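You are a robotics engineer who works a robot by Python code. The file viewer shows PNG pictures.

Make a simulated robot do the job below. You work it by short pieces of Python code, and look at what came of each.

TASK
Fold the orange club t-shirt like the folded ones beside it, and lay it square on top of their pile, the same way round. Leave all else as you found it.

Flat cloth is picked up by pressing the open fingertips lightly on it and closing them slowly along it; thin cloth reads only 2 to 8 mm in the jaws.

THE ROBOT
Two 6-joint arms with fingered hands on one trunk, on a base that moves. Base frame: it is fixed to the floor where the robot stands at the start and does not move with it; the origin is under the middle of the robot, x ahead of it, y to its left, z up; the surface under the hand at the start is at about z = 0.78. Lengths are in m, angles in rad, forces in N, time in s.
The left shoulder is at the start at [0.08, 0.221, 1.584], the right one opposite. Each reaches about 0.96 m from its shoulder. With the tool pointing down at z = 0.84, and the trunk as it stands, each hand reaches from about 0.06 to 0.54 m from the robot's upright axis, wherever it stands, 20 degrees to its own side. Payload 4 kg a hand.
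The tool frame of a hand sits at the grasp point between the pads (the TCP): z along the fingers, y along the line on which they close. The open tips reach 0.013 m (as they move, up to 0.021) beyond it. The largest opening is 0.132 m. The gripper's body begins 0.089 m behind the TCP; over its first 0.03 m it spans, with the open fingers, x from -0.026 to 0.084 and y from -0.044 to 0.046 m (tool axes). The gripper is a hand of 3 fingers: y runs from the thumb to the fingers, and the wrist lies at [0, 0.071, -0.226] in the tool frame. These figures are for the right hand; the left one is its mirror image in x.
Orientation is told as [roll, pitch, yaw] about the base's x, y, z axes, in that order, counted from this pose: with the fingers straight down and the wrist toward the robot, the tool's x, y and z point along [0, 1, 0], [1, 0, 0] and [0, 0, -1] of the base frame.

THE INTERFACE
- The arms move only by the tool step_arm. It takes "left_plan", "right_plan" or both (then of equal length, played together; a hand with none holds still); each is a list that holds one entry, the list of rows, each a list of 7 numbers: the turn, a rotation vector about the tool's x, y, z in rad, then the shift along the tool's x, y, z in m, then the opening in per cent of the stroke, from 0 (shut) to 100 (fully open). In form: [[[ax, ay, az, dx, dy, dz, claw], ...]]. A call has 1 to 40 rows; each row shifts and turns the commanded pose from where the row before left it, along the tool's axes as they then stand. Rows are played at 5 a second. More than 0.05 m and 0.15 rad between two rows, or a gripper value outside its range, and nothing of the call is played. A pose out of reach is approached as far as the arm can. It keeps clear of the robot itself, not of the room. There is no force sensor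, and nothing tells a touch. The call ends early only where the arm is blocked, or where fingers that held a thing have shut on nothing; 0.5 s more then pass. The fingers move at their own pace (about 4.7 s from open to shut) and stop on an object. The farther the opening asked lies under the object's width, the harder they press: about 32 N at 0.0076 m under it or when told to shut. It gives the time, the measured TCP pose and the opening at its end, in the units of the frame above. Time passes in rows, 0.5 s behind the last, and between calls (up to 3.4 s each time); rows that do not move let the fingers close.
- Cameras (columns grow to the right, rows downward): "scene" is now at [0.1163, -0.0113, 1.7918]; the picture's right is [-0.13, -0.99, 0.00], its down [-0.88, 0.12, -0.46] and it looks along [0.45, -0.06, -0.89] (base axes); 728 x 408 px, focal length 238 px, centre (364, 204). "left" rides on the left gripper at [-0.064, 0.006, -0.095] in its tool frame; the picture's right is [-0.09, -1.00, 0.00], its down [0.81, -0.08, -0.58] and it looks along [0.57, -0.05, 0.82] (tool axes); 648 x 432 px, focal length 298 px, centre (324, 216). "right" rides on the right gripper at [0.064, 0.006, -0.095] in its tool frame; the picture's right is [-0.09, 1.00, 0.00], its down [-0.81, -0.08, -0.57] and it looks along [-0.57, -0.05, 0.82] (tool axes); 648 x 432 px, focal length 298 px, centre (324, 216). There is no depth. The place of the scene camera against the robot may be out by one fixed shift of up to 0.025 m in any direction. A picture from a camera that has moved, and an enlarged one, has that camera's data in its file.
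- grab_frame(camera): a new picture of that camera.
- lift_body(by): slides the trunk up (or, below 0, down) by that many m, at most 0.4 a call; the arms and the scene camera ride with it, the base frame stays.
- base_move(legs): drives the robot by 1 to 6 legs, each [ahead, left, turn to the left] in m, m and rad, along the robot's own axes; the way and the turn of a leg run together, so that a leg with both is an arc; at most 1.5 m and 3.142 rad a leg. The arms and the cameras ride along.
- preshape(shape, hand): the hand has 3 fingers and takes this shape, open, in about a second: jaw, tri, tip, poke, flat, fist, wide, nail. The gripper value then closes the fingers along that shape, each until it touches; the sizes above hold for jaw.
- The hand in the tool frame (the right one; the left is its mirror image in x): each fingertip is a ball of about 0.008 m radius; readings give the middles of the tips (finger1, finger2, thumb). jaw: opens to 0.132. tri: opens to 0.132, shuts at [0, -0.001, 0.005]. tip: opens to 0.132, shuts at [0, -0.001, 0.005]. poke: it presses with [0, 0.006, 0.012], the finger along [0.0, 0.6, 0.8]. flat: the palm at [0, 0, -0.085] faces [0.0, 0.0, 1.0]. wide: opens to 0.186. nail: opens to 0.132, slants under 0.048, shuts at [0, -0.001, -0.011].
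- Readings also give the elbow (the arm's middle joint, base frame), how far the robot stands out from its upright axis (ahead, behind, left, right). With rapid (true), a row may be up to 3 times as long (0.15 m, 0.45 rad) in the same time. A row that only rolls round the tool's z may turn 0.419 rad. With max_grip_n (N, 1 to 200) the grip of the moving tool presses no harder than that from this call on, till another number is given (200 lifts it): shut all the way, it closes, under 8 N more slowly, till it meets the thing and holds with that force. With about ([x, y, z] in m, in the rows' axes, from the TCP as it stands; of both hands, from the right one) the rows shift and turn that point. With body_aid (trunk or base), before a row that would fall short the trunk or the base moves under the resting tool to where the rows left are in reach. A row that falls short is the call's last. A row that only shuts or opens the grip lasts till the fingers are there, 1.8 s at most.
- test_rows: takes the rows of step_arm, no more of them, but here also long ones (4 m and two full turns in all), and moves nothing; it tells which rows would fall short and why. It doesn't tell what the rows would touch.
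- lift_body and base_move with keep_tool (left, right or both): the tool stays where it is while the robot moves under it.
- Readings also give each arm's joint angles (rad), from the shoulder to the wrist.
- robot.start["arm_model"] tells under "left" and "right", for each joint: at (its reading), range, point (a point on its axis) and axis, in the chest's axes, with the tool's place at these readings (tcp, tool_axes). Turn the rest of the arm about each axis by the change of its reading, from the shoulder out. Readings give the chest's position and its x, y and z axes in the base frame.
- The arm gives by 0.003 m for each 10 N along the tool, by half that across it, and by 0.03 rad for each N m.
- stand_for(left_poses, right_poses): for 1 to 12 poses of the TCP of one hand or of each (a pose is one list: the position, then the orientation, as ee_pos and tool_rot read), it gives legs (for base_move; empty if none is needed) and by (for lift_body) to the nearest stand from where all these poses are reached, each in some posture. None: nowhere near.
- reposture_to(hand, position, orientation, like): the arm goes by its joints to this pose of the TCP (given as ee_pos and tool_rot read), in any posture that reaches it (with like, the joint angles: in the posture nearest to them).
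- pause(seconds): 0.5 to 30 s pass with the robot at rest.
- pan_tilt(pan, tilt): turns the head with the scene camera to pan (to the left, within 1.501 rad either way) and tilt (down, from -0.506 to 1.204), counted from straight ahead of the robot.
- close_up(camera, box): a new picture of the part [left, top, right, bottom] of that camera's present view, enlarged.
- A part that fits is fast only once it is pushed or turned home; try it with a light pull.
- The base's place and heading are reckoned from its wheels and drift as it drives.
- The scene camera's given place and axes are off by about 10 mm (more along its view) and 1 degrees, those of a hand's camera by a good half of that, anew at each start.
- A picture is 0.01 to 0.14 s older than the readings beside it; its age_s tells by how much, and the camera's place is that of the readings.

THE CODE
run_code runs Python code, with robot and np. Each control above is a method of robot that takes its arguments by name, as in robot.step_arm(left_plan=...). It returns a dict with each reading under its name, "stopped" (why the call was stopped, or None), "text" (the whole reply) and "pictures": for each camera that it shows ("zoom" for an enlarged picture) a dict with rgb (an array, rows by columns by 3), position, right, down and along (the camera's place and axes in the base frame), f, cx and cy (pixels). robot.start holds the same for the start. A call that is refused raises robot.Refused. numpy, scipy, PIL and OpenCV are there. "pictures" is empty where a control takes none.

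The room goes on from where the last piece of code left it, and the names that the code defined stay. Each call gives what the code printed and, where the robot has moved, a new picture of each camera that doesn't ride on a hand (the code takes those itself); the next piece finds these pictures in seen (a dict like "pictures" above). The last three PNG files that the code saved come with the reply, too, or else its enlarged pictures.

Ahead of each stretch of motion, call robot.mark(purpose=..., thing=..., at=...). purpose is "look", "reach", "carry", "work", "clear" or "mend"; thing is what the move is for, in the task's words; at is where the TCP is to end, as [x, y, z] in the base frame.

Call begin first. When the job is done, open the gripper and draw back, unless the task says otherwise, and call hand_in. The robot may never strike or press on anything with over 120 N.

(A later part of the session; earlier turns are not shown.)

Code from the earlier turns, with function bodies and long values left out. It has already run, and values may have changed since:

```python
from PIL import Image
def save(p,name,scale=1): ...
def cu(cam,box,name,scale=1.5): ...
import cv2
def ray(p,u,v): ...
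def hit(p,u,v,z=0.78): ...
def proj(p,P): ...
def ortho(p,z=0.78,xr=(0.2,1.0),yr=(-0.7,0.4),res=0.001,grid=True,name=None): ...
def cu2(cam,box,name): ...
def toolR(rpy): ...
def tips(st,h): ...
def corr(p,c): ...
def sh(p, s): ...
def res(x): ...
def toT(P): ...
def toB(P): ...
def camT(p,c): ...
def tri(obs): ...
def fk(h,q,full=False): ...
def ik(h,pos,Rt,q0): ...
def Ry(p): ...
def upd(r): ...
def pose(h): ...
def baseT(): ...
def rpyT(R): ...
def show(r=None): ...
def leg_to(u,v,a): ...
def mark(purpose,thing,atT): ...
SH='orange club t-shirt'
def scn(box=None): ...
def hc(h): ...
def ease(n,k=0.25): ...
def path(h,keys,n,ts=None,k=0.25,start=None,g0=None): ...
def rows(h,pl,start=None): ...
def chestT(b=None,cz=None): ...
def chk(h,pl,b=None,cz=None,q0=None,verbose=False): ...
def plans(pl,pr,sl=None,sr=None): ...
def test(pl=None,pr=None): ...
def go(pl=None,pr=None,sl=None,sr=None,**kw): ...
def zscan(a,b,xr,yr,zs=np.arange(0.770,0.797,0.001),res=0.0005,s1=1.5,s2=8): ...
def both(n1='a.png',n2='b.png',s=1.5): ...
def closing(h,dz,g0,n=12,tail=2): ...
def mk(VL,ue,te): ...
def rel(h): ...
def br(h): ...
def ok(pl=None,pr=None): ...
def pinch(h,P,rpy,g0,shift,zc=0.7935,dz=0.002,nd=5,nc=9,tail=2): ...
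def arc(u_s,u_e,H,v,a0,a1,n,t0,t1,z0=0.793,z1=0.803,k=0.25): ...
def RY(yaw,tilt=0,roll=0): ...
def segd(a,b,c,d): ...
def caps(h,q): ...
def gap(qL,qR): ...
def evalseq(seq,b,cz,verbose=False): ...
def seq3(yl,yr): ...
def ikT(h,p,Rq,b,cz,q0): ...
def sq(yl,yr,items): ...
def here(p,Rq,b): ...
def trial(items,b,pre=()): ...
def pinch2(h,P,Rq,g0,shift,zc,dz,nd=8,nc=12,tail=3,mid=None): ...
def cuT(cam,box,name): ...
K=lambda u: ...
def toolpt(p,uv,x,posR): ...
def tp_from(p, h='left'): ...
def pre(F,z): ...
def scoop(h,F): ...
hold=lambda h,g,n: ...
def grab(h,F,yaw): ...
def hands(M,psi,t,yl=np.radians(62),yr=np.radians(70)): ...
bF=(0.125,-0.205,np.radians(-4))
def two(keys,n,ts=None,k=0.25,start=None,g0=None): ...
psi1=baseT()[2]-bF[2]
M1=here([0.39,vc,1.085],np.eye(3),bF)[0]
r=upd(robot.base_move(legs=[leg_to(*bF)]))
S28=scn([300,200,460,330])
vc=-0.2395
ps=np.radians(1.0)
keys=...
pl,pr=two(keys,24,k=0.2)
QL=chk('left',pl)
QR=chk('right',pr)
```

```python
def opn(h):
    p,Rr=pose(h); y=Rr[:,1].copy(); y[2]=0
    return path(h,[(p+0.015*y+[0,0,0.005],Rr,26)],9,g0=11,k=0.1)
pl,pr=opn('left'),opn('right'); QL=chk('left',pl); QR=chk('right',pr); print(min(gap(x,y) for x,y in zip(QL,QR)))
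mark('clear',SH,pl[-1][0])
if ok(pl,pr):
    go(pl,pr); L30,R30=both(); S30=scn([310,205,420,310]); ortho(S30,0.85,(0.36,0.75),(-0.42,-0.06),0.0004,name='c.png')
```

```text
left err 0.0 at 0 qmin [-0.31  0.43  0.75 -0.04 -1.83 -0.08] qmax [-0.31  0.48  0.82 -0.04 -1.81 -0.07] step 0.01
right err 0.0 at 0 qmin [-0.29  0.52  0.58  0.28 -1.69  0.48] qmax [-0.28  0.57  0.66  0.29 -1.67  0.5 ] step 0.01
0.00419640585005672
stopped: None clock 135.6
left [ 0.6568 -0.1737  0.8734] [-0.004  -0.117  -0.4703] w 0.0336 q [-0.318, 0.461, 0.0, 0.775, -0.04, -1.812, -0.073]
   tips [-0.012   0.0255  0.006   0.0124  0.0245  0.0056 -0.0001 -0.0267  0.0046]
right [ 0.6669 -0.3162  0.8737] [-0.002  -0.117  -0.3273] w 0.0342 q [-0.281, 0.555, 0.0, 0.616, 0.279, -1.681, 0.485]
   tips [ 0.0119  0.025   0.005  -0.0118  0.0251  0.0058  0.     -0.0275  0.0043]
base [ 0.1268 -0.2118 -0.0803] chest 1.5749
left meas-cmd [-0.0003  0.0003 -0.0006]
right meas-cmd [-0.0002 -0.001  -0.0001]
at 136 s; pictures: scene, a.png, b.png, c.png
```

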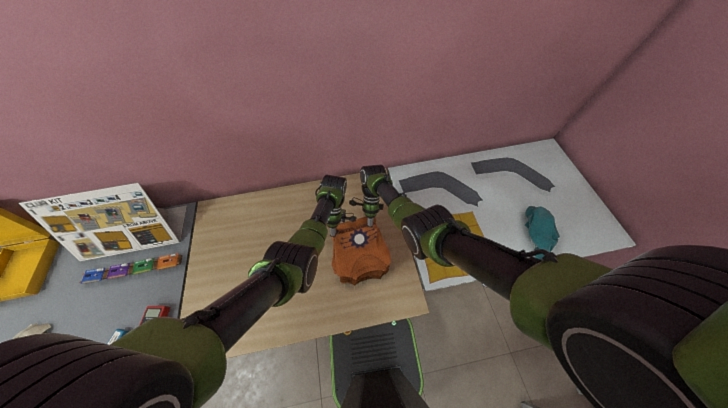

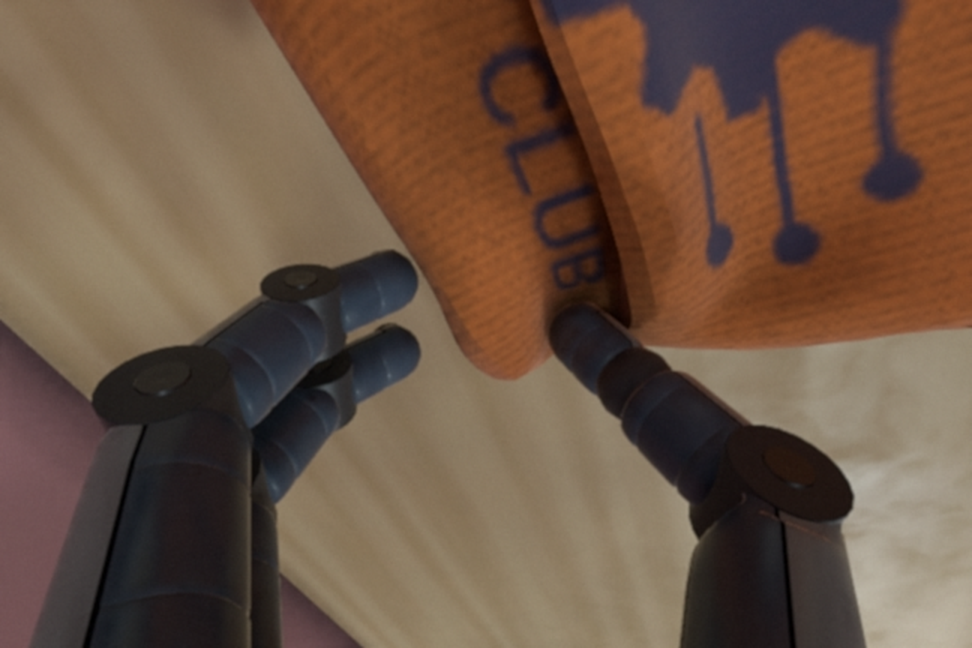

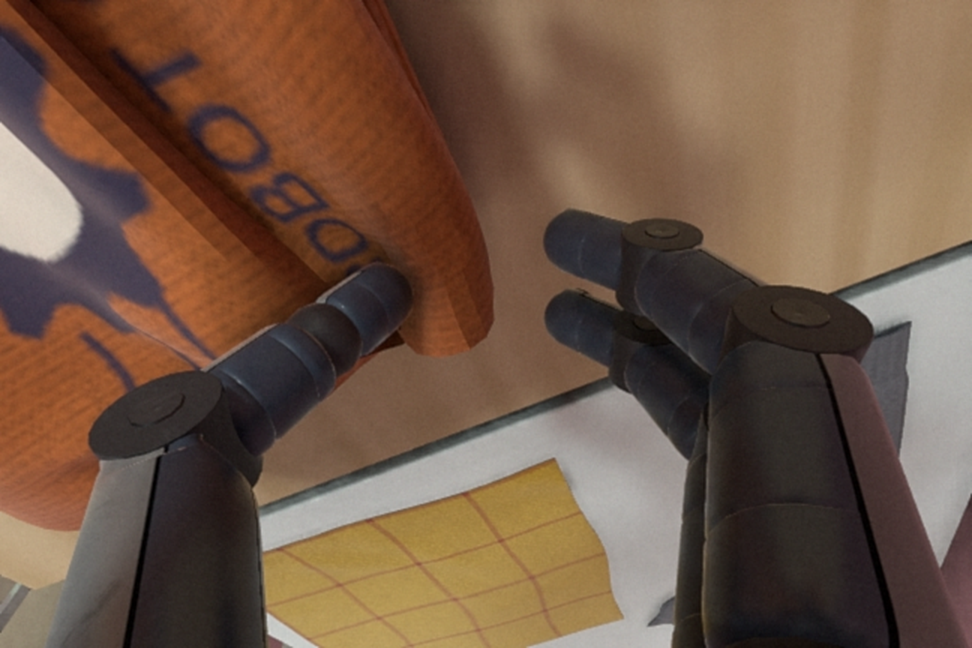

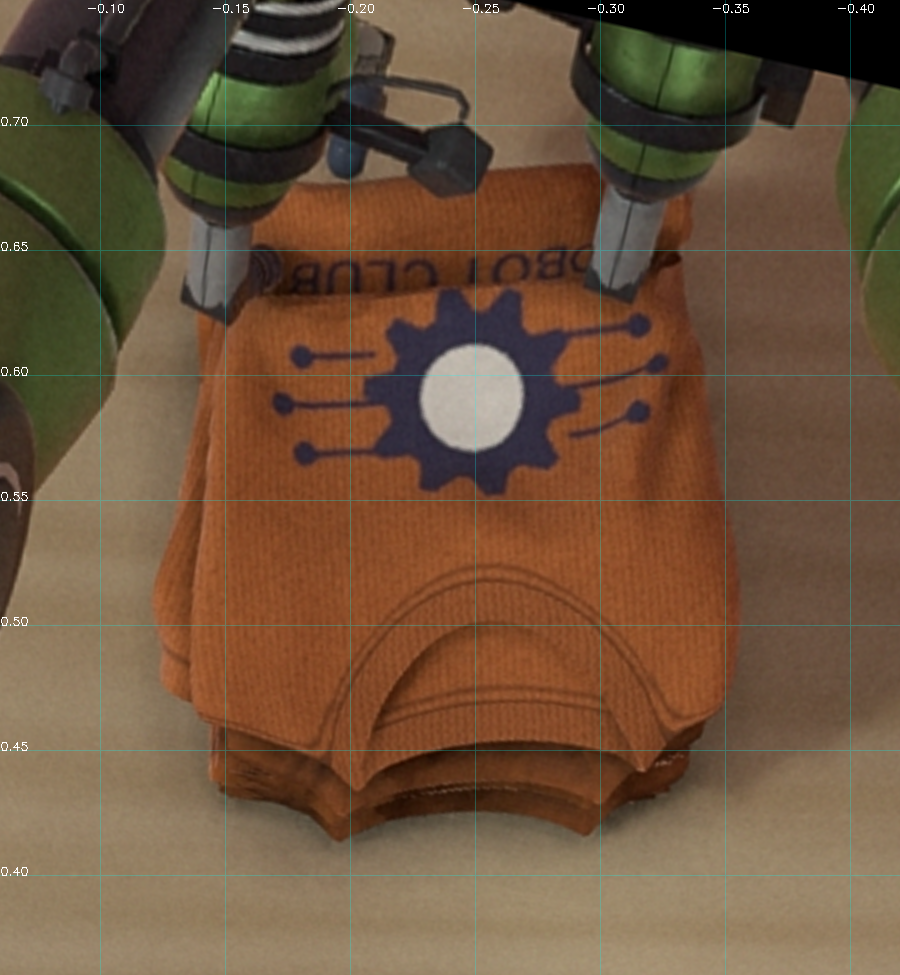

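```python
def up(h):
    p,Rr=pose(h); a=rpyT(Rr)
    return path(h,[(p+[0.004,0,0.025],RY(a[2],0.16),26),(p+[0.012,0.012 if h=='left' else -0.012,0.065],RY(a[2],0.3),26)],8)
pl,pr=up('left'),up('right'); QL=chk('left',pl); QR=chk('right',pr); print(min(gap(x,y) for x,y in zip(QL,QR)))
mark('clear',SH,pl[-1][0])
if ok(pl,pr):
    go(pl,pr); L31,R31=both(); S31=scn([310,205,420,310]); ortho(S31,0.85,(0.36,0.75),(-0.42,-0.06),0.0004,name='c.png')
```

```text
left err 0.0 at 3 qmin [-0.32  0.27  0.79 -0.05 -1.94 -0.12] qmax [-0.28  0.46  1.28 -0.04 -1.83 -0.07] step 0.08
right err 0.0 at 2 qmin [-0.29  0.35  0.64  0.21 -1.85  0.49] qmax [-0.28  0.55  1.16  0.28 -1.7   0.56] step 0.09
0.0055725286275676855
stopped: None clock 137.9
left [ 0.6694 -0.1615  0.938 ] [ 0.003  -0.302  -0.4723] w 0.0333 q [-0.279, 0.262, 0.0, 1.285, -0.049, -1.936, -0.119]
   tips [-0.012   0.0255  0.006   0.0124  0.0245  0.0056  0.0003 -0.0263  0.004 ]
right [ 0.6791 -0.3284  0.9393] [ 0.004  -0.297  -0.3293] w 0.0342 q [-0.291, 0.346, 0.0, 1.168, 0.213, -1.852, 0.562]
   tips [ 0.0119  0.025   0.005  -0.0118  0.0251  0.0058  0.     -0.0275  0.0043]
base [ 0.1268 -0.2118 -0.0803] chest 1.5749
left meas-cmd [ 0.0006  0.0002 -0.0004]
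right meas-cmd [ 0.0001 -0.0002  0.0006]
at 138 s; pictures: scene, a.png, b.png, c.png
```

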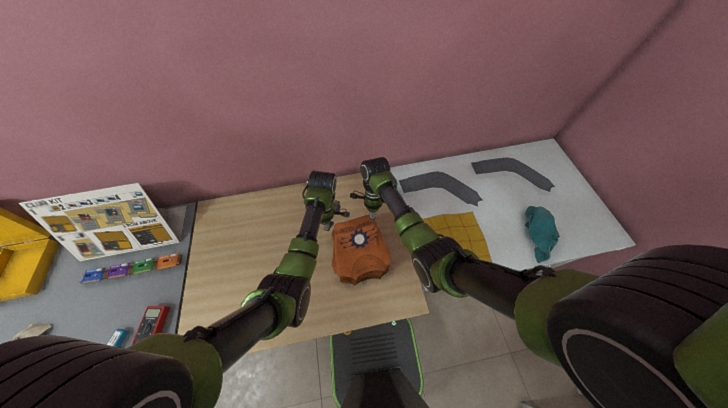

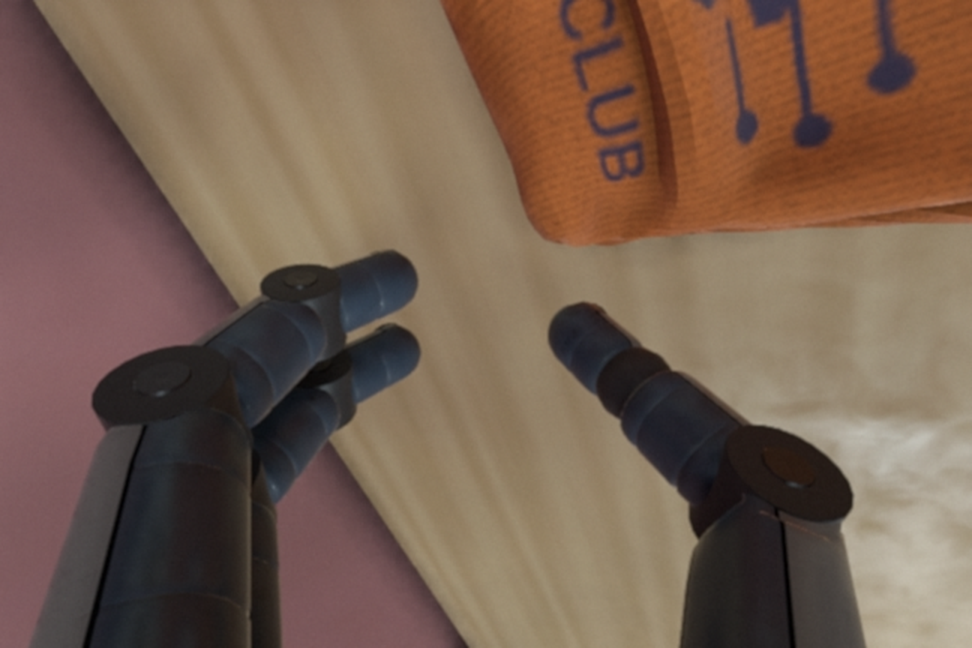

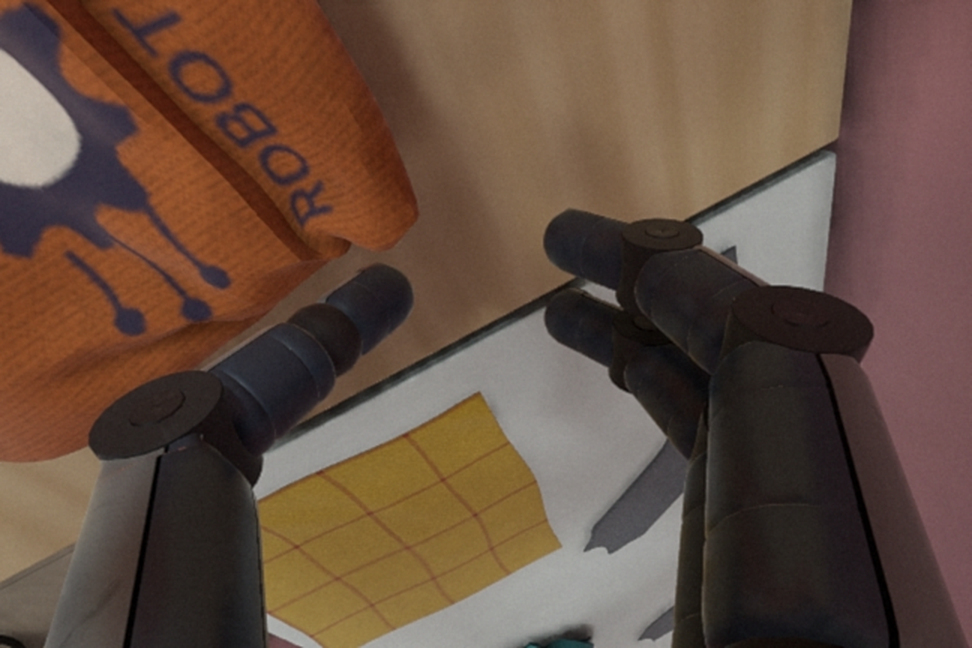

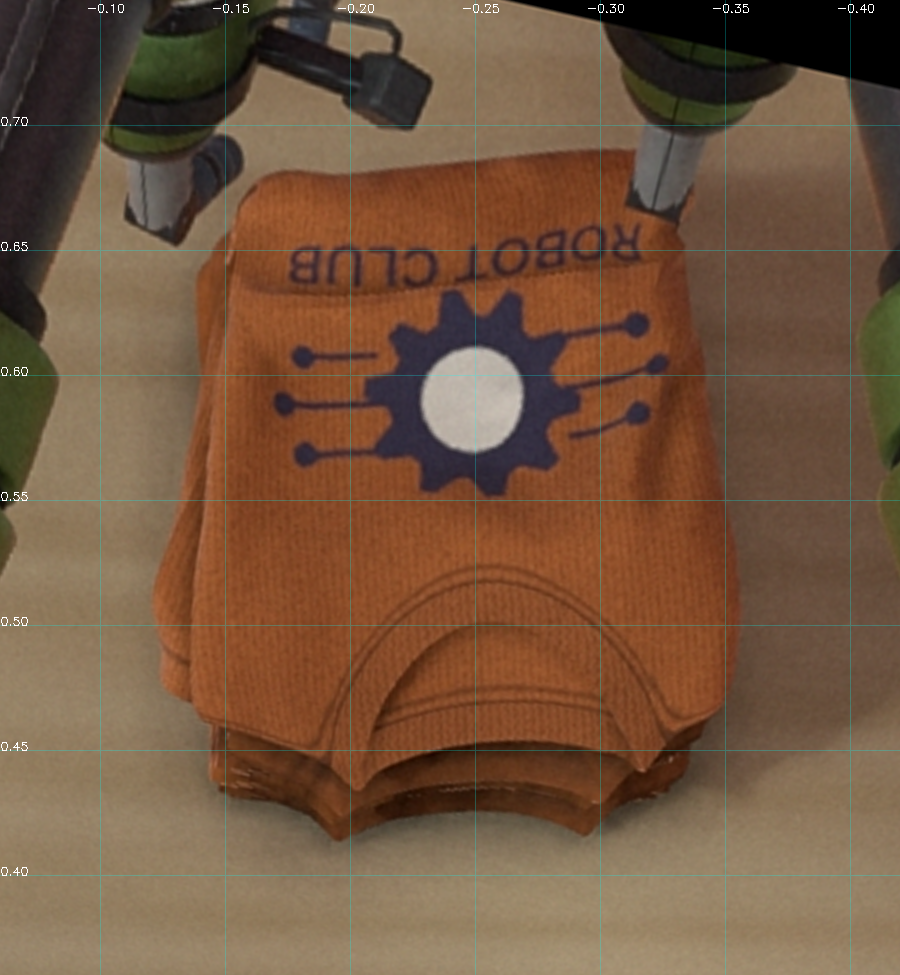

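```python
def o2s(S,col,row,z=0.85): return tuple(proj(S,np.array([0.75-row*0.0004,-0.06-col*0.0004,z]))[0])
for cam,ps_ in((L31,[((745,125),(300,356)),((812,130),(284,403)),((890,73),(304,453)),((620,163),(301,266))]),(R31,[((213,276),(637,324)),((195,309),(657,364)),((130,321),(639,412)),((310,203),(627,241)),((195,75),(513,260))])):
    for a_,b_ in ps_:
        P,e=tri([(sh(cam,1.5),a_),(S31,o2s(S31,*b_))]); print(P,np.round(e,1).tolist())
z=cu('scene',[325,210,400,292],'a.png')
ov=cv2.addWeighted(ortho(S31,0.85,(0.36,0.75),(-0.42,-0.06),0.0004),0.6,ortho(S28,0.835,(0.36,0.75),(-0.42,-0.06),0.0004),0.4,0); Image.fromarray(ov).save('b.png')
```

```text
[ 0.5981 -0.1816  0.8745] [[-0.5, 2.6], [0.6, 0.1]]
[ 0.5814 -0.1746  0.8707] [[-0.0, 0.2], [0.0, 0.0]]
[ 0.5631 -0.1825  0.8669] [[-0.2, 0.9], [0.2, 0.0]]
[ 0.6333 -0.1818  0.8741] [[-0.5, 1.7], [0.4, 0.2]]
[ 0.6072 -0.3088  0.8819] [[7.0, 5.9], [-2.4, 1.2]]
[ 0.5928 -0.3167  0.8789] [[7.5, 5.7], [-2.5, 1.4]]
[ 0.5742 -0.3095  0.8794] [[8.3, 6.1], [-2.7, 1.2]]
[ 0.645  -0.3066  0.8685] [[5.4, 5.3], [-2.0, 1.1]]
[ 0.6389 -0.2612  0.8679] [[7.0, 11.4], [-2.9, 0.3]]
at 138 s; pictures: a.png, b.png
```

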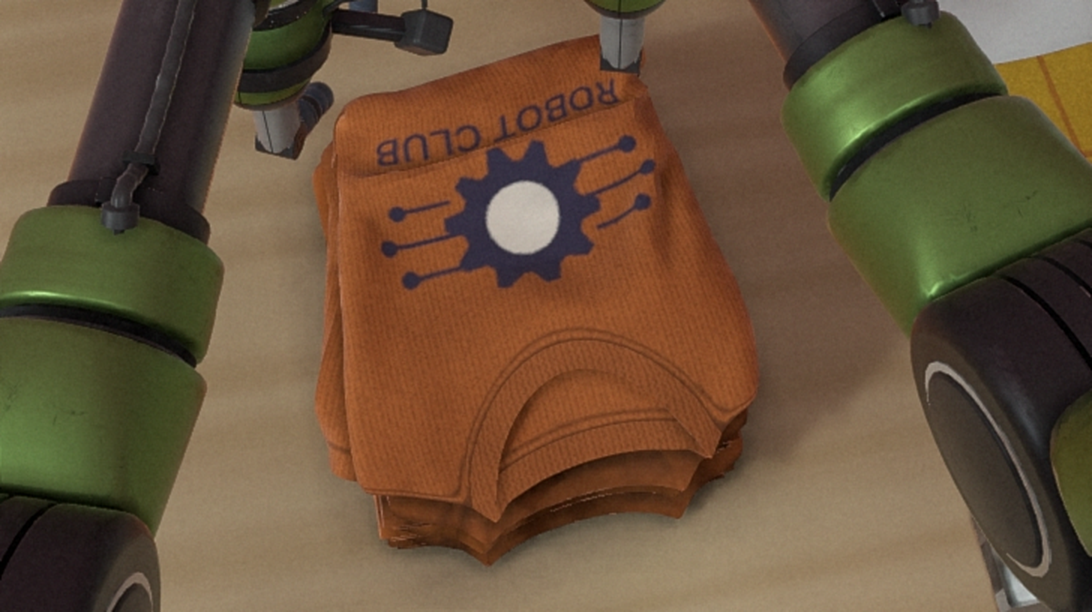

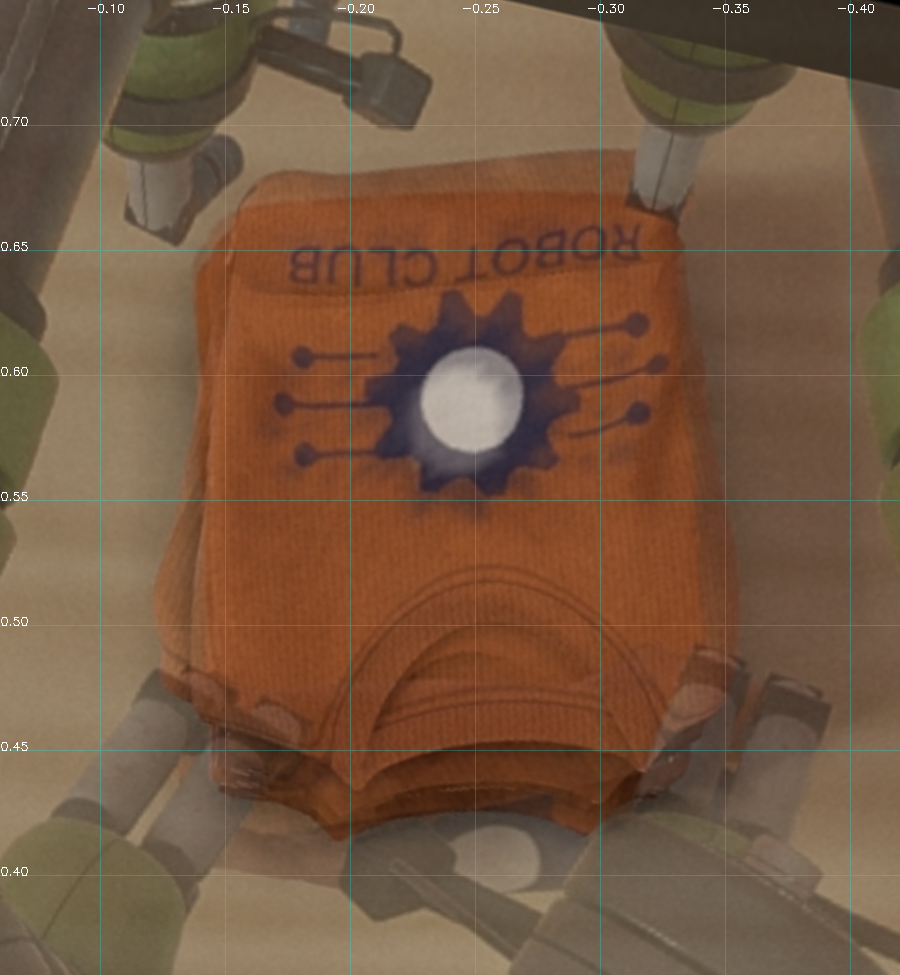

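```python
Yw=np.radians(-20)
pl=path('left',[([0.58,-0.162,0.925],RY(Yw,0.3),26),([0.515,-0.165,0.898],RY(Yw,0.15),26)],10); pr=path('right',[([0.585,-0.324,0.925],RY(Yw,0.3),26),([0.52,-0.319,0.898],RY(Yw,0.15),26)],10)
QL=chk('left',pl); QR=chk('right',pr); print(min(gap(x,y) for x,y in zip(QL,QR)))
mark('work',SH,[0.503,-0.165,0.87])
if ok(pl,pr):
    go(pl,pr); L32,R32=both(); S32=scn([310,205,420,310])
    zs=np.arange(0.835,0.895,0.002)
    print('L',zscan(L32,S31,(0.46,0.51),(-0.215,-0.185),zs=zs,res=0.0004),zscan(L32,S31,(0.555,0.62),(-0.21,-0.165),zs=zs,res=0.0004))
    print('R',zscan(R32,S31,(0.46,0.51),(-0.325,-0.285),zs=zs,res=0.0004),zscan(R32,S31,(0.565,0.62),(-0.325,-0.285),zs=zs,res=0.0004))
    Image.fromarray(np.hstack([ortho(p,0.86,(0.40,0.70),(-0.39,-0.09),0.0006) for p in(L32,S31,R32)])).save('c.png')
```

```text
left err 0.0058 at 9 qmin [-0.43 -0.01  1.3  -0.04 -2.01 -0.11] qmax [-0.28  0.25  1.53  0.09 -1.95  0.18] step 0.06
right err 0.0 at 7 qmin [-0.35  0.02  1.19  0.22 -1.93  0.57] qmax [-0.29  0.33  1.48  0.33 -1.86  0.67] step 0.07
0.020169128490154332
TEST: left hand would fall short: row 10 (row 10: joint 5 at its end (1 is at the shoulder); short by 0.006 m and 0.017 rad; no clear posture reaches the last pose from here; it does with the base 0.1 m ahead and 0.0 to the left; it does with the tool turned by [0.017, -0.262, 0.035] rad about the base axes; with body_aid the robot looks for a place from which the rows are in reach)
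left fingertips at the last pose, as now bent (base frame): [[0.438, -0.359, 0.897], [0.453, -0.34, 0.897], [0.406, -0.316, 0.891]]
right fingertips at the last pose, as now bent (base frame): [[0.406, -0.486, 0.896], [0
at 138 s; pictures: scene
```

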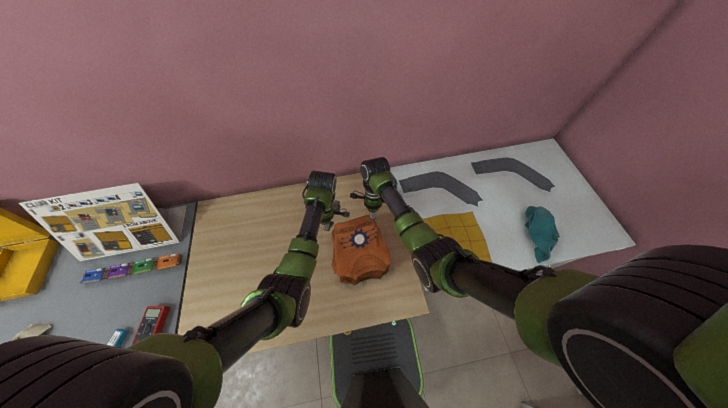

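```python
pl=path('left',[([0.58,-0.162,0.925],RY(Yw,0.32),26),([0.515,-0.165,0.898],RY(Yw,0.23),26)],10); pr=path('right',[([0.585,-0.324,0.925],RY(Yw,0.32),26),([0.52,-0.319,0.898],RY(Yw,0.23),26)],10)
QL=chk('left',pl); QR=chk('right',pr); print(min(gap(x,y) for x,y in zip(QL,QR)))
if ok(pl,pr):
    go(pl,pr); L32,R32=both(); S32=scn([310,205,420,310])
    zs=np.arange(0.835,0.895,0.002)
    print('L',zscan(L32,S31,(0.46,0.51),(-0.215,-0.185),zs=zs,res=0.0004),zscan(L32,S31,(0.555,0.62),(-0.21,-0.165),zs=zs,res=0.0004))
    print('R',zscan(R32,S31,(0.46,0.51),(-0.325,-0.285),zs=zs,res=0.0004),zscan(R32,S31,(0.565,0.62),(-0.325,-0.285),zs=zs,res=0.0004))
    Image.fromarray(np.hstack([ortho(p,0.86,(0.40,0.70),(-0.39,-0.09),0.0006) for p in(L32,S31,R32)])).save('c.png')
```

```text
left err 0.0 at 1 qmin [-0.44 -0.05  1.3  -0.04 -1.97 -0.11] qmax [-0.28  0.25  1.56  0.08 -1.94  0.18] step 0.06
right err 0.0 at 3 qmin [-0.38 -0.03  1.19  0.21 -1.88  0.57] qmax [-0.29  0.33  1.52  0.29 -1.86  0.69] step 0.07
0.019300525574195624
stopped: None clock 140.5
left [ 0.5145 -0.165   0.8983] [-0.002  -0.229  -0.3463] w 0.0333 q [-0.438, -0.058, 0.0, 1.553, 0.084, -1.957, 0.185]
   tips [-0.012   0.0255  0.006   0.0124  0.0245  0.0056  0.0003 -0.0263  0.004 ]
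right [ 0.5202 -0.3187  0.8976] [-0.005  -0.239  -0.3483] w 0.0342 q [-0.394, -0.03, 0.0, 1.522, 0.283, -1.854, 0.695]
   tips [ 0.0119  0.025   0.005  -0.0118  0.0251  0.0058  0.     -0.0275  0.0043]
base [ 0.1268 -0.2118 -0.0803] chest 1.5749
left meas-cmd [-0.0005  0.      0.0003]
right meas-cmd [ 0.0002  0.0003 -0.0004]
L (np.float64(0.853), np.float32(0.61)) (np.float64(0.851), np.float32(0.23))
R (np.float64(0.889), np.float32(0.04)) (np.float64(0.869), np.float32(0.42))
at 141 s; pictures: scene, a.png, b.png, c.png
```

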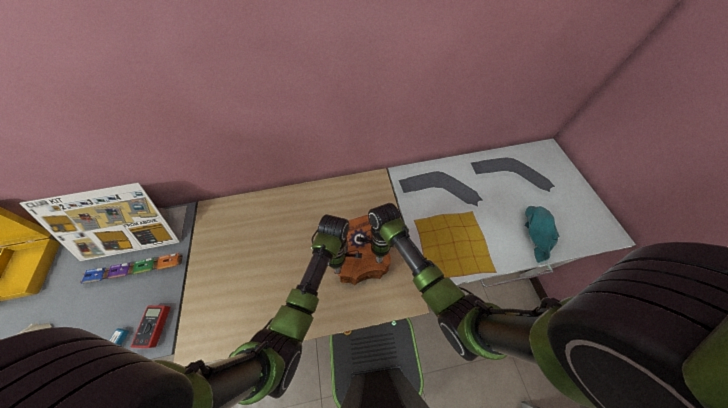

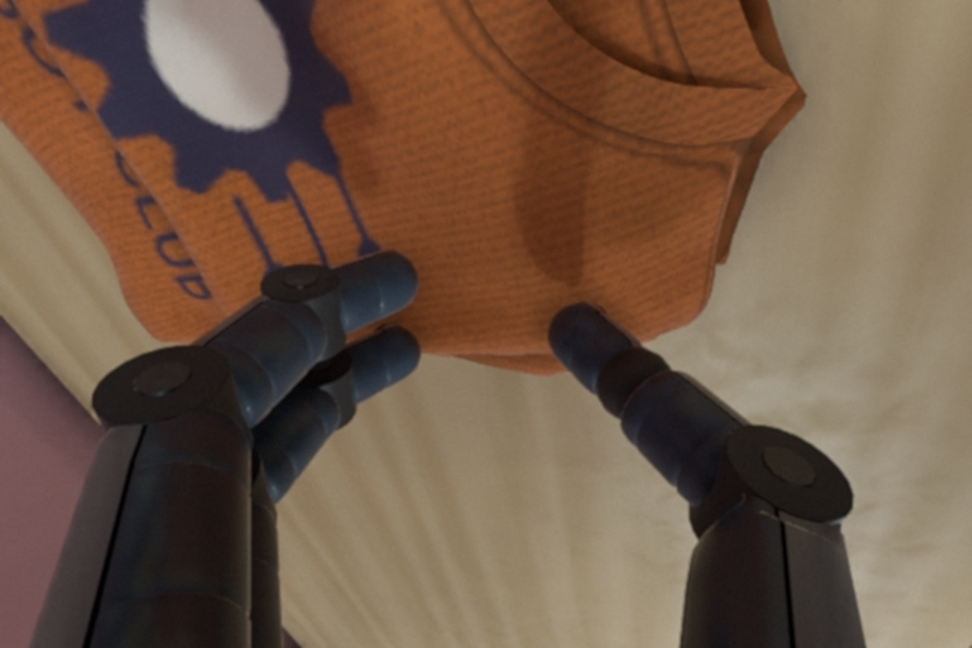

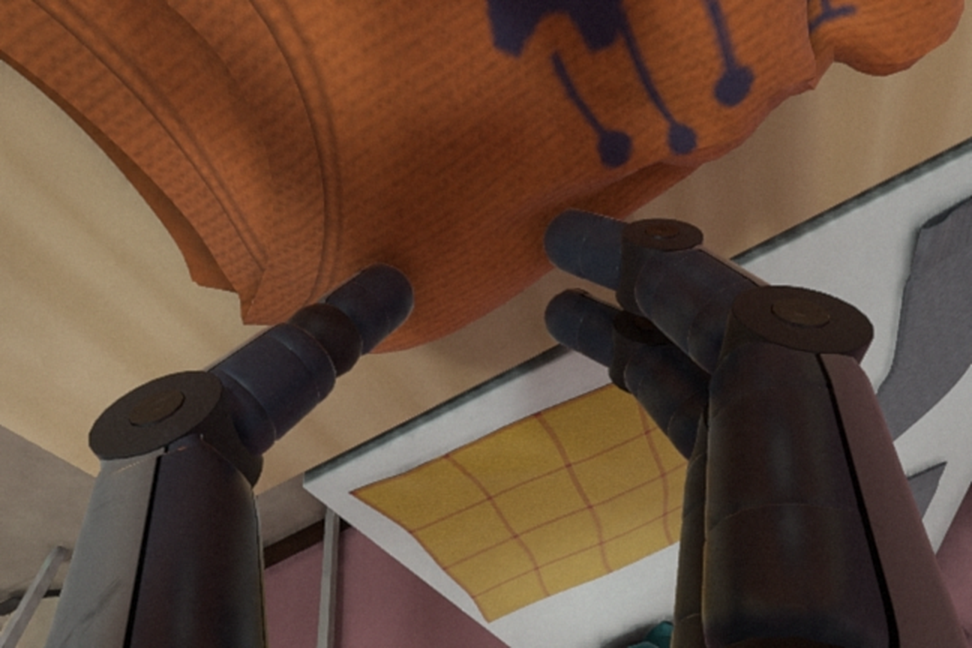

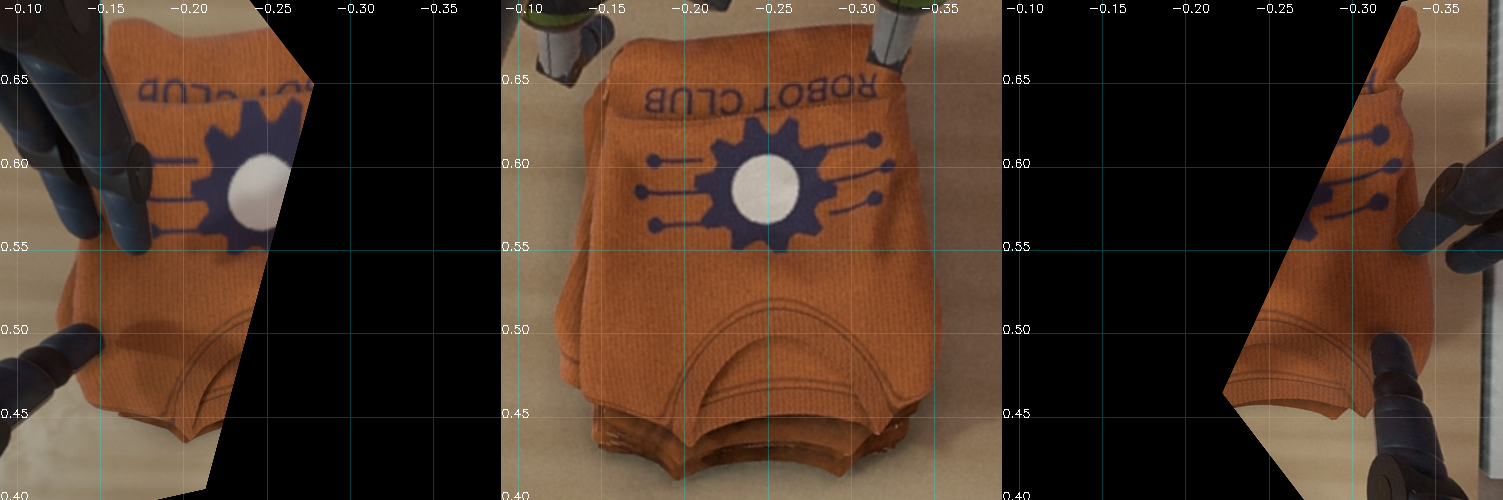

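```python
pl=path('left',[([0.515,-0.165,0.869],RY(Yw,0.18),26)],4); pr=path('right',[([0.52,-0.319,0.873],RY(Yw,0.15),26)],4)
pl+=path('left',[([0.506,-0.165,0.869],RY(Yw,0.18),26)],4,start=pl[-1][:2]); pr+=path('right',[([0.508,-0.319,0.873],RY(Yw,0.15),26)],4,start=pr[-1][:2])
yl,yr=np.radians(13),np.radians(-13)
pl+=path('left',[([0.506,-0.162,0.89],RY(Yw,0.23),26),([0.508,-0.125,0.893],RY(-0.05,0.25),26),([0.51,-0.096,0.872],RY(yl,0.2),26)],9,start=pl[-1][:2],ts=[1,2.2,3.5])
pr+=path('right',[([0.508,-0.321,0.893],RY(Yw,0.22),26),([0.51,-0.355,0.895],RY(-0.28,0.22),26),([0.512,-0.38,0.878],RY(yr,0.15),26)],9,start=pr[-1][:2],ts=[1,2.2,3.5])
QL=chk('left',pl); QR=chk('right',pr); print(min(gap(x,y) for x,y in zip(QL,QR)))
mark('work',SH,[0.506,-0.165,0.869])
if ok(pl,pr):
    go(pl,pr); S33=scn([310,205,420,310]); ortho(S33,0.855,(0.36,0.75),(-0.42,-0.06),0.0004,name='c.png')
```

```text
left err 0.0 at 6 qmin [-0.44 -0.13  1.4   0.08 -1.95  0.17] qmax [-0.22  0.    1.61  0.25 -1.85  0.54] step 0.09
right err 0.0 at 14 qmin [-0.38 -0.06  1.37  0.2  -1.95  0.38] qmax [-0.21  0.04  1.55  0.33 -1.86  0.68] step 0.07
0.019338895528755274
stopped: None clock 145.1
left [ 0.5104 -0.096   0.8723] [-0.     -0.201   0.2277] w 0.0339 q [-0.218, -0.12, 0.0, 1.538, 0.251, -1.845, 0.541]
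   tips [-0.012   0.0255  0.006   0.0117  0.0253  0.0052  0.0003 -0.0263  0.004 ]
right [ 0.512 -0.38   0.877] [ 0.005  -0.147  -0.2313] w 0.0342 q [-0.206, -0.021, 0.0, 1.443, 0.201, -1.936, 0.377]
   tips [ 0.0119  0.025   0.005  -0.0118  0.0251  0.0058  0.     -0.0275  0.0043]
base [ 0.1268 -0.2118 -0.0803] chest 1.5749
left meas-cmd [0.0004 0.     0.0003]
right meas-cmd [ 0.     0.    -0.001]
at 145 s; pictures: scene, c.png
```

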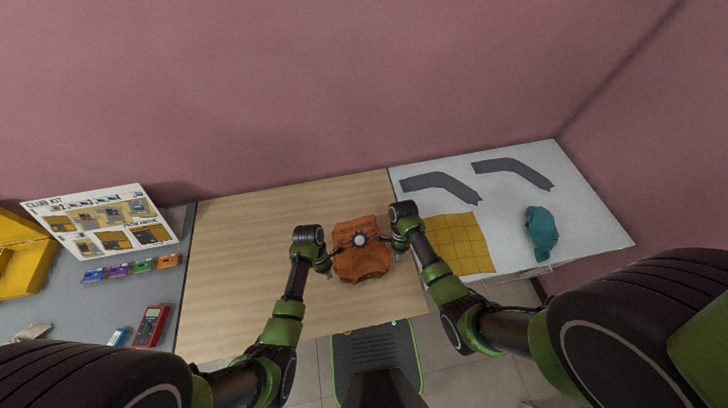

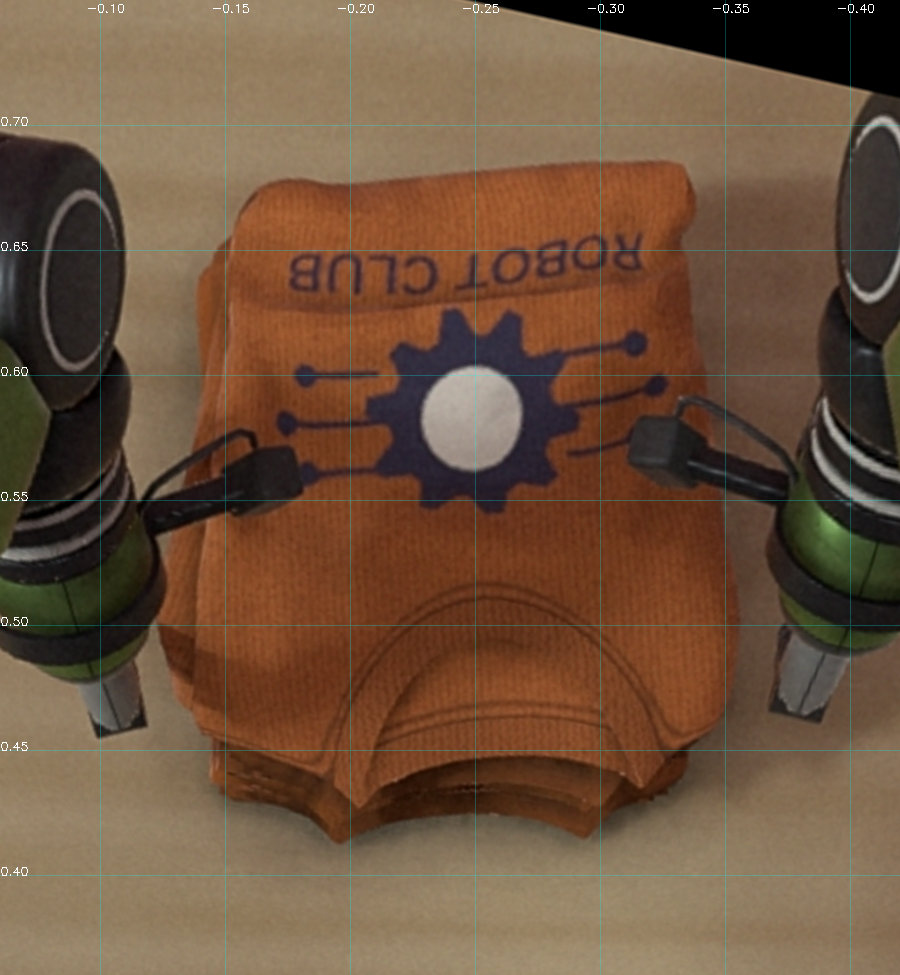

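```python
pl=path('left',[([0.508,-0.100,0.852],RY(yl,0.1),26)],4); pr=path('right',[([0.508,-0.378,0.860],RY(yr,0.08),26)],4)
pl+=path('left',[([0.508,-0.128,0.853],RY(yl,0.1),26)],6,start=pl[-1][:2]); pr+=path('right',[([0.508,-0.352,0.860],RY(yr,0.08),26)],6,start=pr[-1][:2])
pl+=path('left',[([0.508,-0.105,0.856],RY(yl,0.12),26),([0.505,-0.075,0.89],RY(yl,0.25),26)],7,start=pl[-1][:2]); pr+=path('right',[([0.508,-0.375,0.863],RY(yr,0.1),26),([0.505,-0.405,0.895],RY(yr,0.25),26)],7,start=pr[-1][:2])
QL=chk('left',pl); QR=chk('right',pr); print(min(gap(x,y) for x,y in zip(QL,QR)))
mark('work',SH,[0.508,-0.128,0.853])
if ok(pl,pr):
    go(pl,pr); S34=scn([310,205,420,310]); ortho(S34,0.855,(0.36,0.75),(-0.42,-0.06),0.0004,name='c.png')
```

```text
left err 0.0 at 8 qmin [-0.27 -0.18  1.37  0.21 -1.87  0.51] qmax [-0.18 -0.02  1.65  0.33 -1.85  0.59] step 0.07
right err 0.0 at 8 qmin [-0.27 -0.11  1.31  0.14 -1.94  0.33] qmax [-0.16  0.04  1.6   0.25 -1.92  0.43] step 0.07
0.05840229833527438
stopped: None clock 149.2
left [ 0.5057 -0.0754  0.8903] [ 0.003  -0.248   0.2257] w 0.0339 q [-0.178, -0.183, 0.0, 1.653, 0.211, -1.868, 0.508]
   tips [-0.012   0.0255  0.006   0.0117  0.0253  0.0052  0.0003 -0.0263  0.004 ]
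right [ 0.5053 -0.4046  0.8945] [-0.005  -0.25   -0.2243] w 0.0342 q [-0.168, -0.117, 0.0, 1.602, 0.138, -1.913, 0.333]
   tips [ 0.0119  0.025   0.005  -0.0118  0.0251  0.0058  0.     -0.0275  0.0043]
base [ 0.1268 -0.2118 -0.0803] chest 1.5749
left meas-cmd [ 0.0007 -0.0004  0.0003]
right meas-cmd [ 0.0003  0.0004 -0.0005]
at 149 s; pictures: scene, c.png
```

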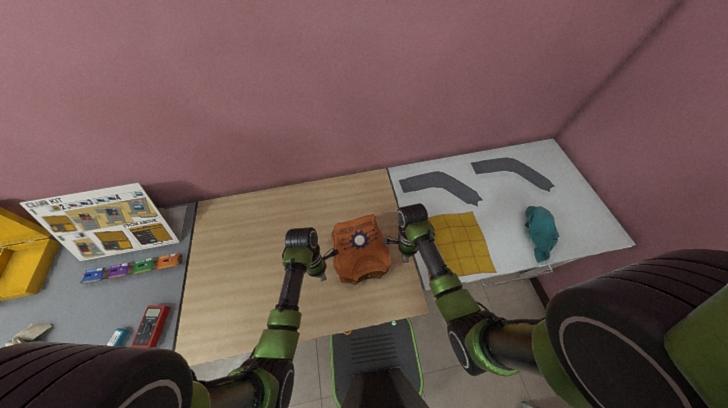

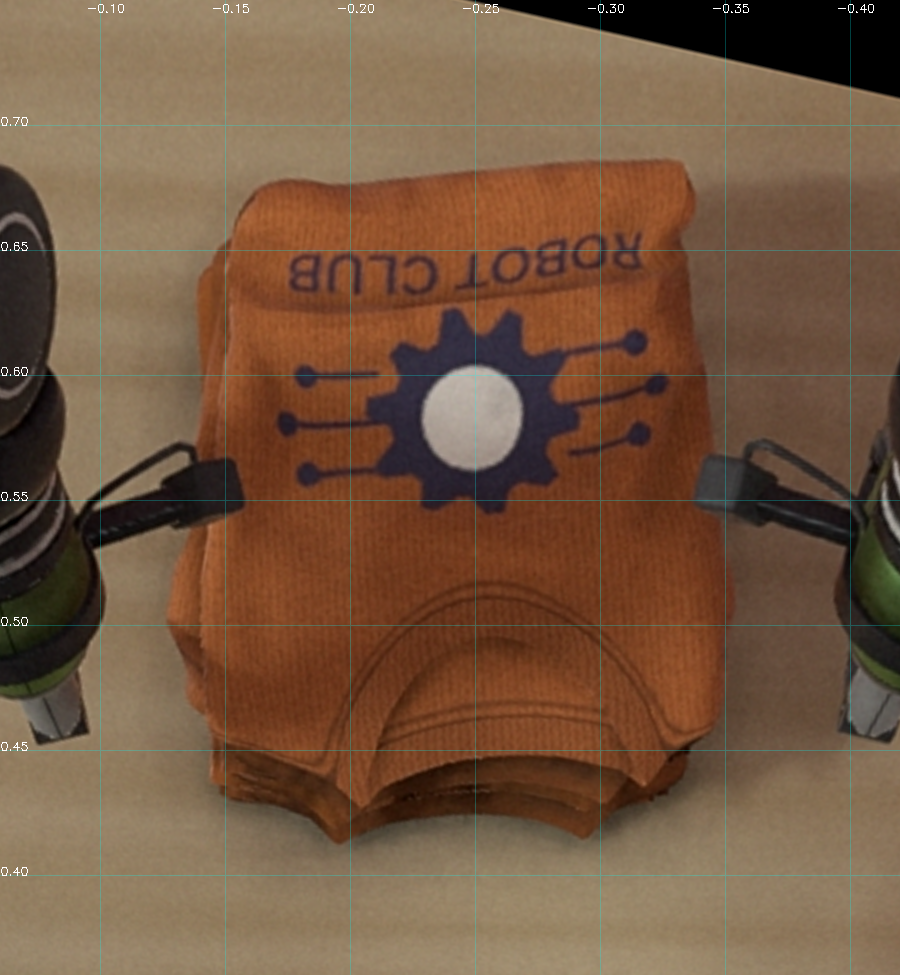

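```python
pl=path('left',[([0.48,-0.04,0.94],RY(0.1,0.42),100),([0.42,0.0,0.98],RY(-0.05,0.55),100)],12); pr=path('right',[([0.48,-0.435,0.94],RY(-0.15,0.42),100),([0.41,-0.46,0.98],RY(-0.08,0.55),100)],12)
chk('left',pl); chk('right',pr)
mark('clear',SH,[0.42,0.0,0.98])
if ok(pl,pr):
    go(pl,pr); S35=scn([320,205,405,295]); save(S35,'a.png',1.5)
    Image.fromarray(np.hstack([ortho(S28,0.835,(0.36,0.72),(-0.40,-0.08),0.0005),ortho(S35,0.858,(0.36,0.72),(-0.40,-0.08),0.0005)])).save('b.png')
    z=cu('scene',[10,130,650,380],'c.png',1.8)
```

```text
left err 0.0 at 9 qmin [-0.18 -0.66  1.67 -0.01 -1.88 -0.03] qmax [ 0.06 -0.19  2.21  0.2  -1.71  0.5 ] step 0.07
right err 0.0 at 9 qmin [-0.16 -0.58  1.62 -0.01 -1.92 -0.04] qmax [ 0.04 -0.12  2.18  0.13 -1.75  0.32] step 0.07
stopped: None clock 152.3
left [0.4181 0.0005 0.9801] [-0.002  -0.555  -0.0493] w 0.1314 q [0.07, -0.67, 0.0, 2.211, -0.005, -1.684, -0.04]
   tips [-0.0118  0.0747  0.006   0.012   0.0739  0.0053 -0.0003 -0.075   0.0035]
right [ 0.4089 -0.4599  0.9809] [ 0.003  -0.552  -0.0793] w 0.132 q [0.047, -0.588, 0.0, 2.176, -0.003, -1.737, -0.051]
   tips [ 0.0123  0.0736  0.0057 -0.012   0.0741  0.0048 -0.0005 -0.0749  0.0048]
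base [ 0.1268 -0.2118 -0.0803] chest 1.5749
left meas-cmd [-0.0019  0.0005  0.0001]
right meas-cmd [-0.0011  0.0001  0.0009]
at 152 s; pictures: scene, a.png, b.png, c.png
```

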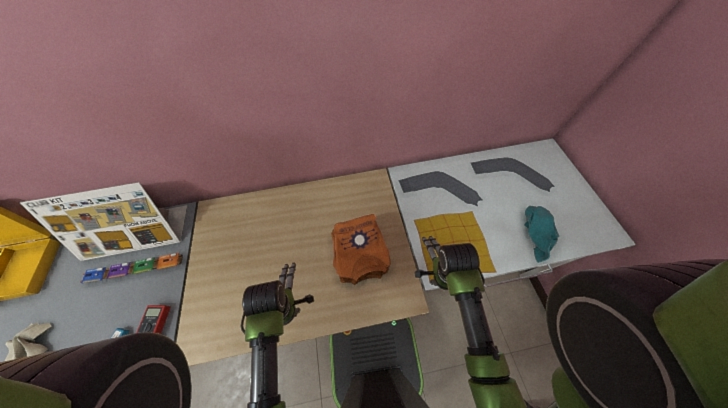

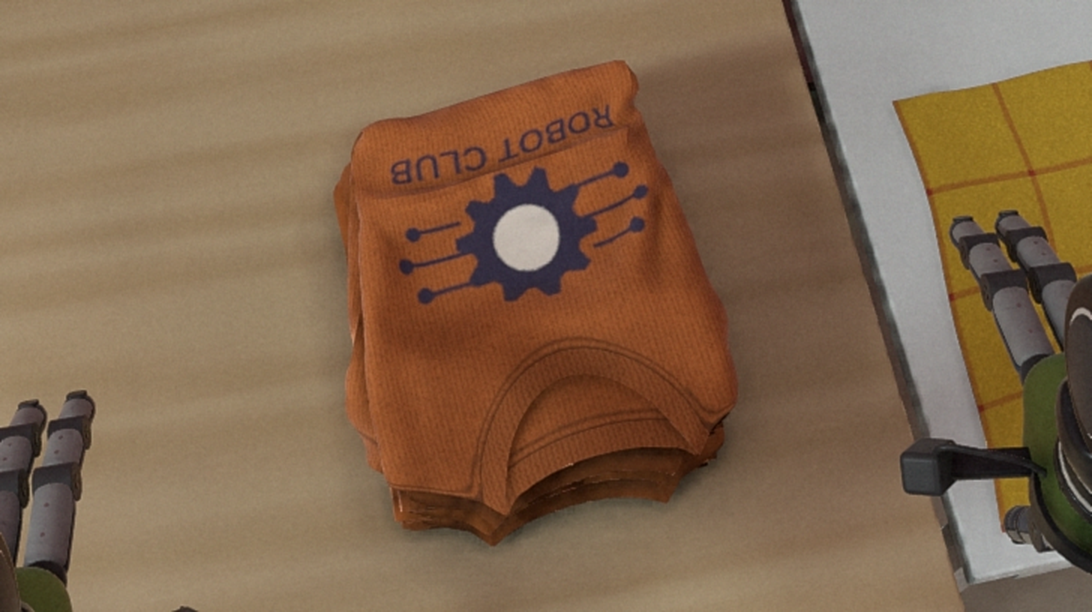

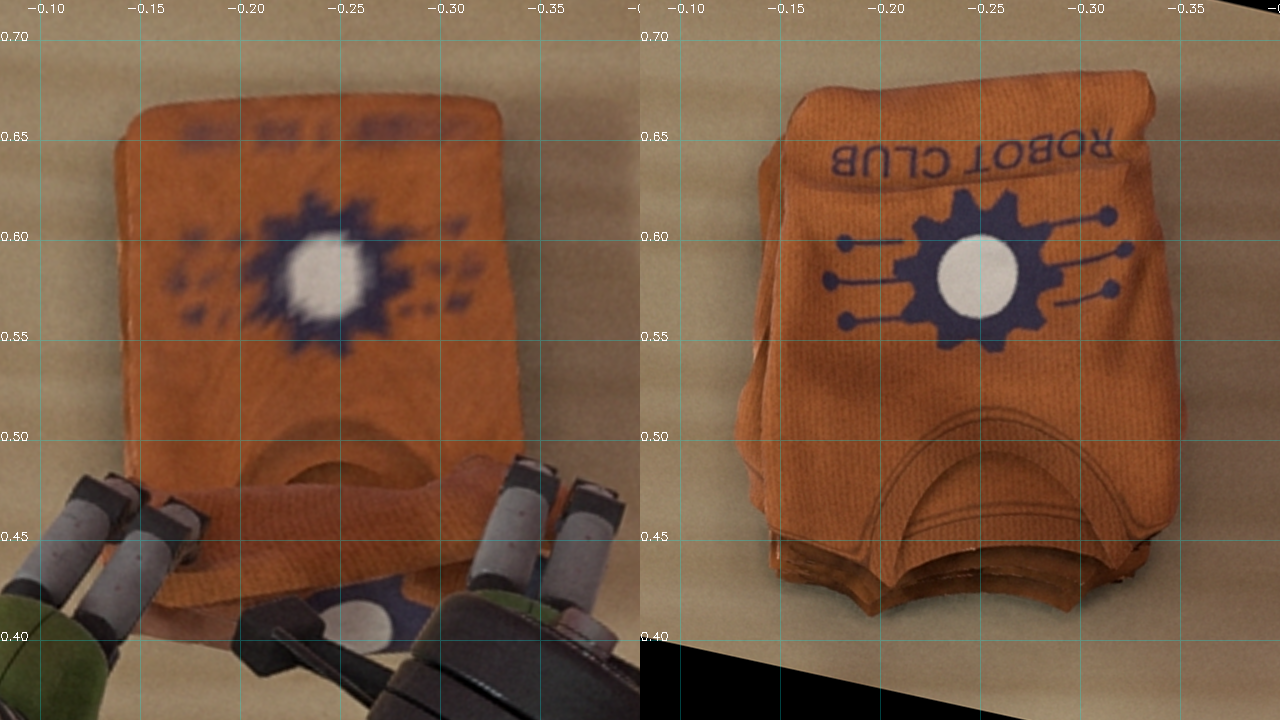

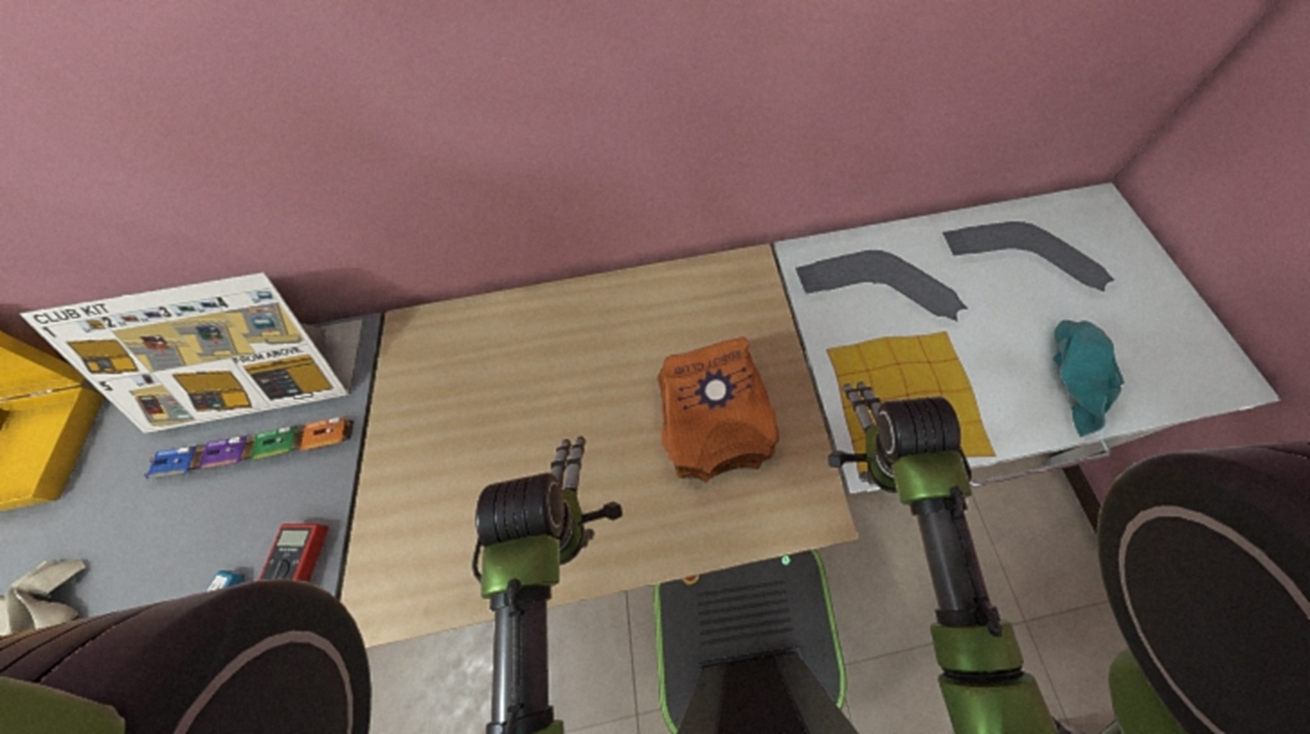

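Request:
hand_in()

```text
Handed in.
```

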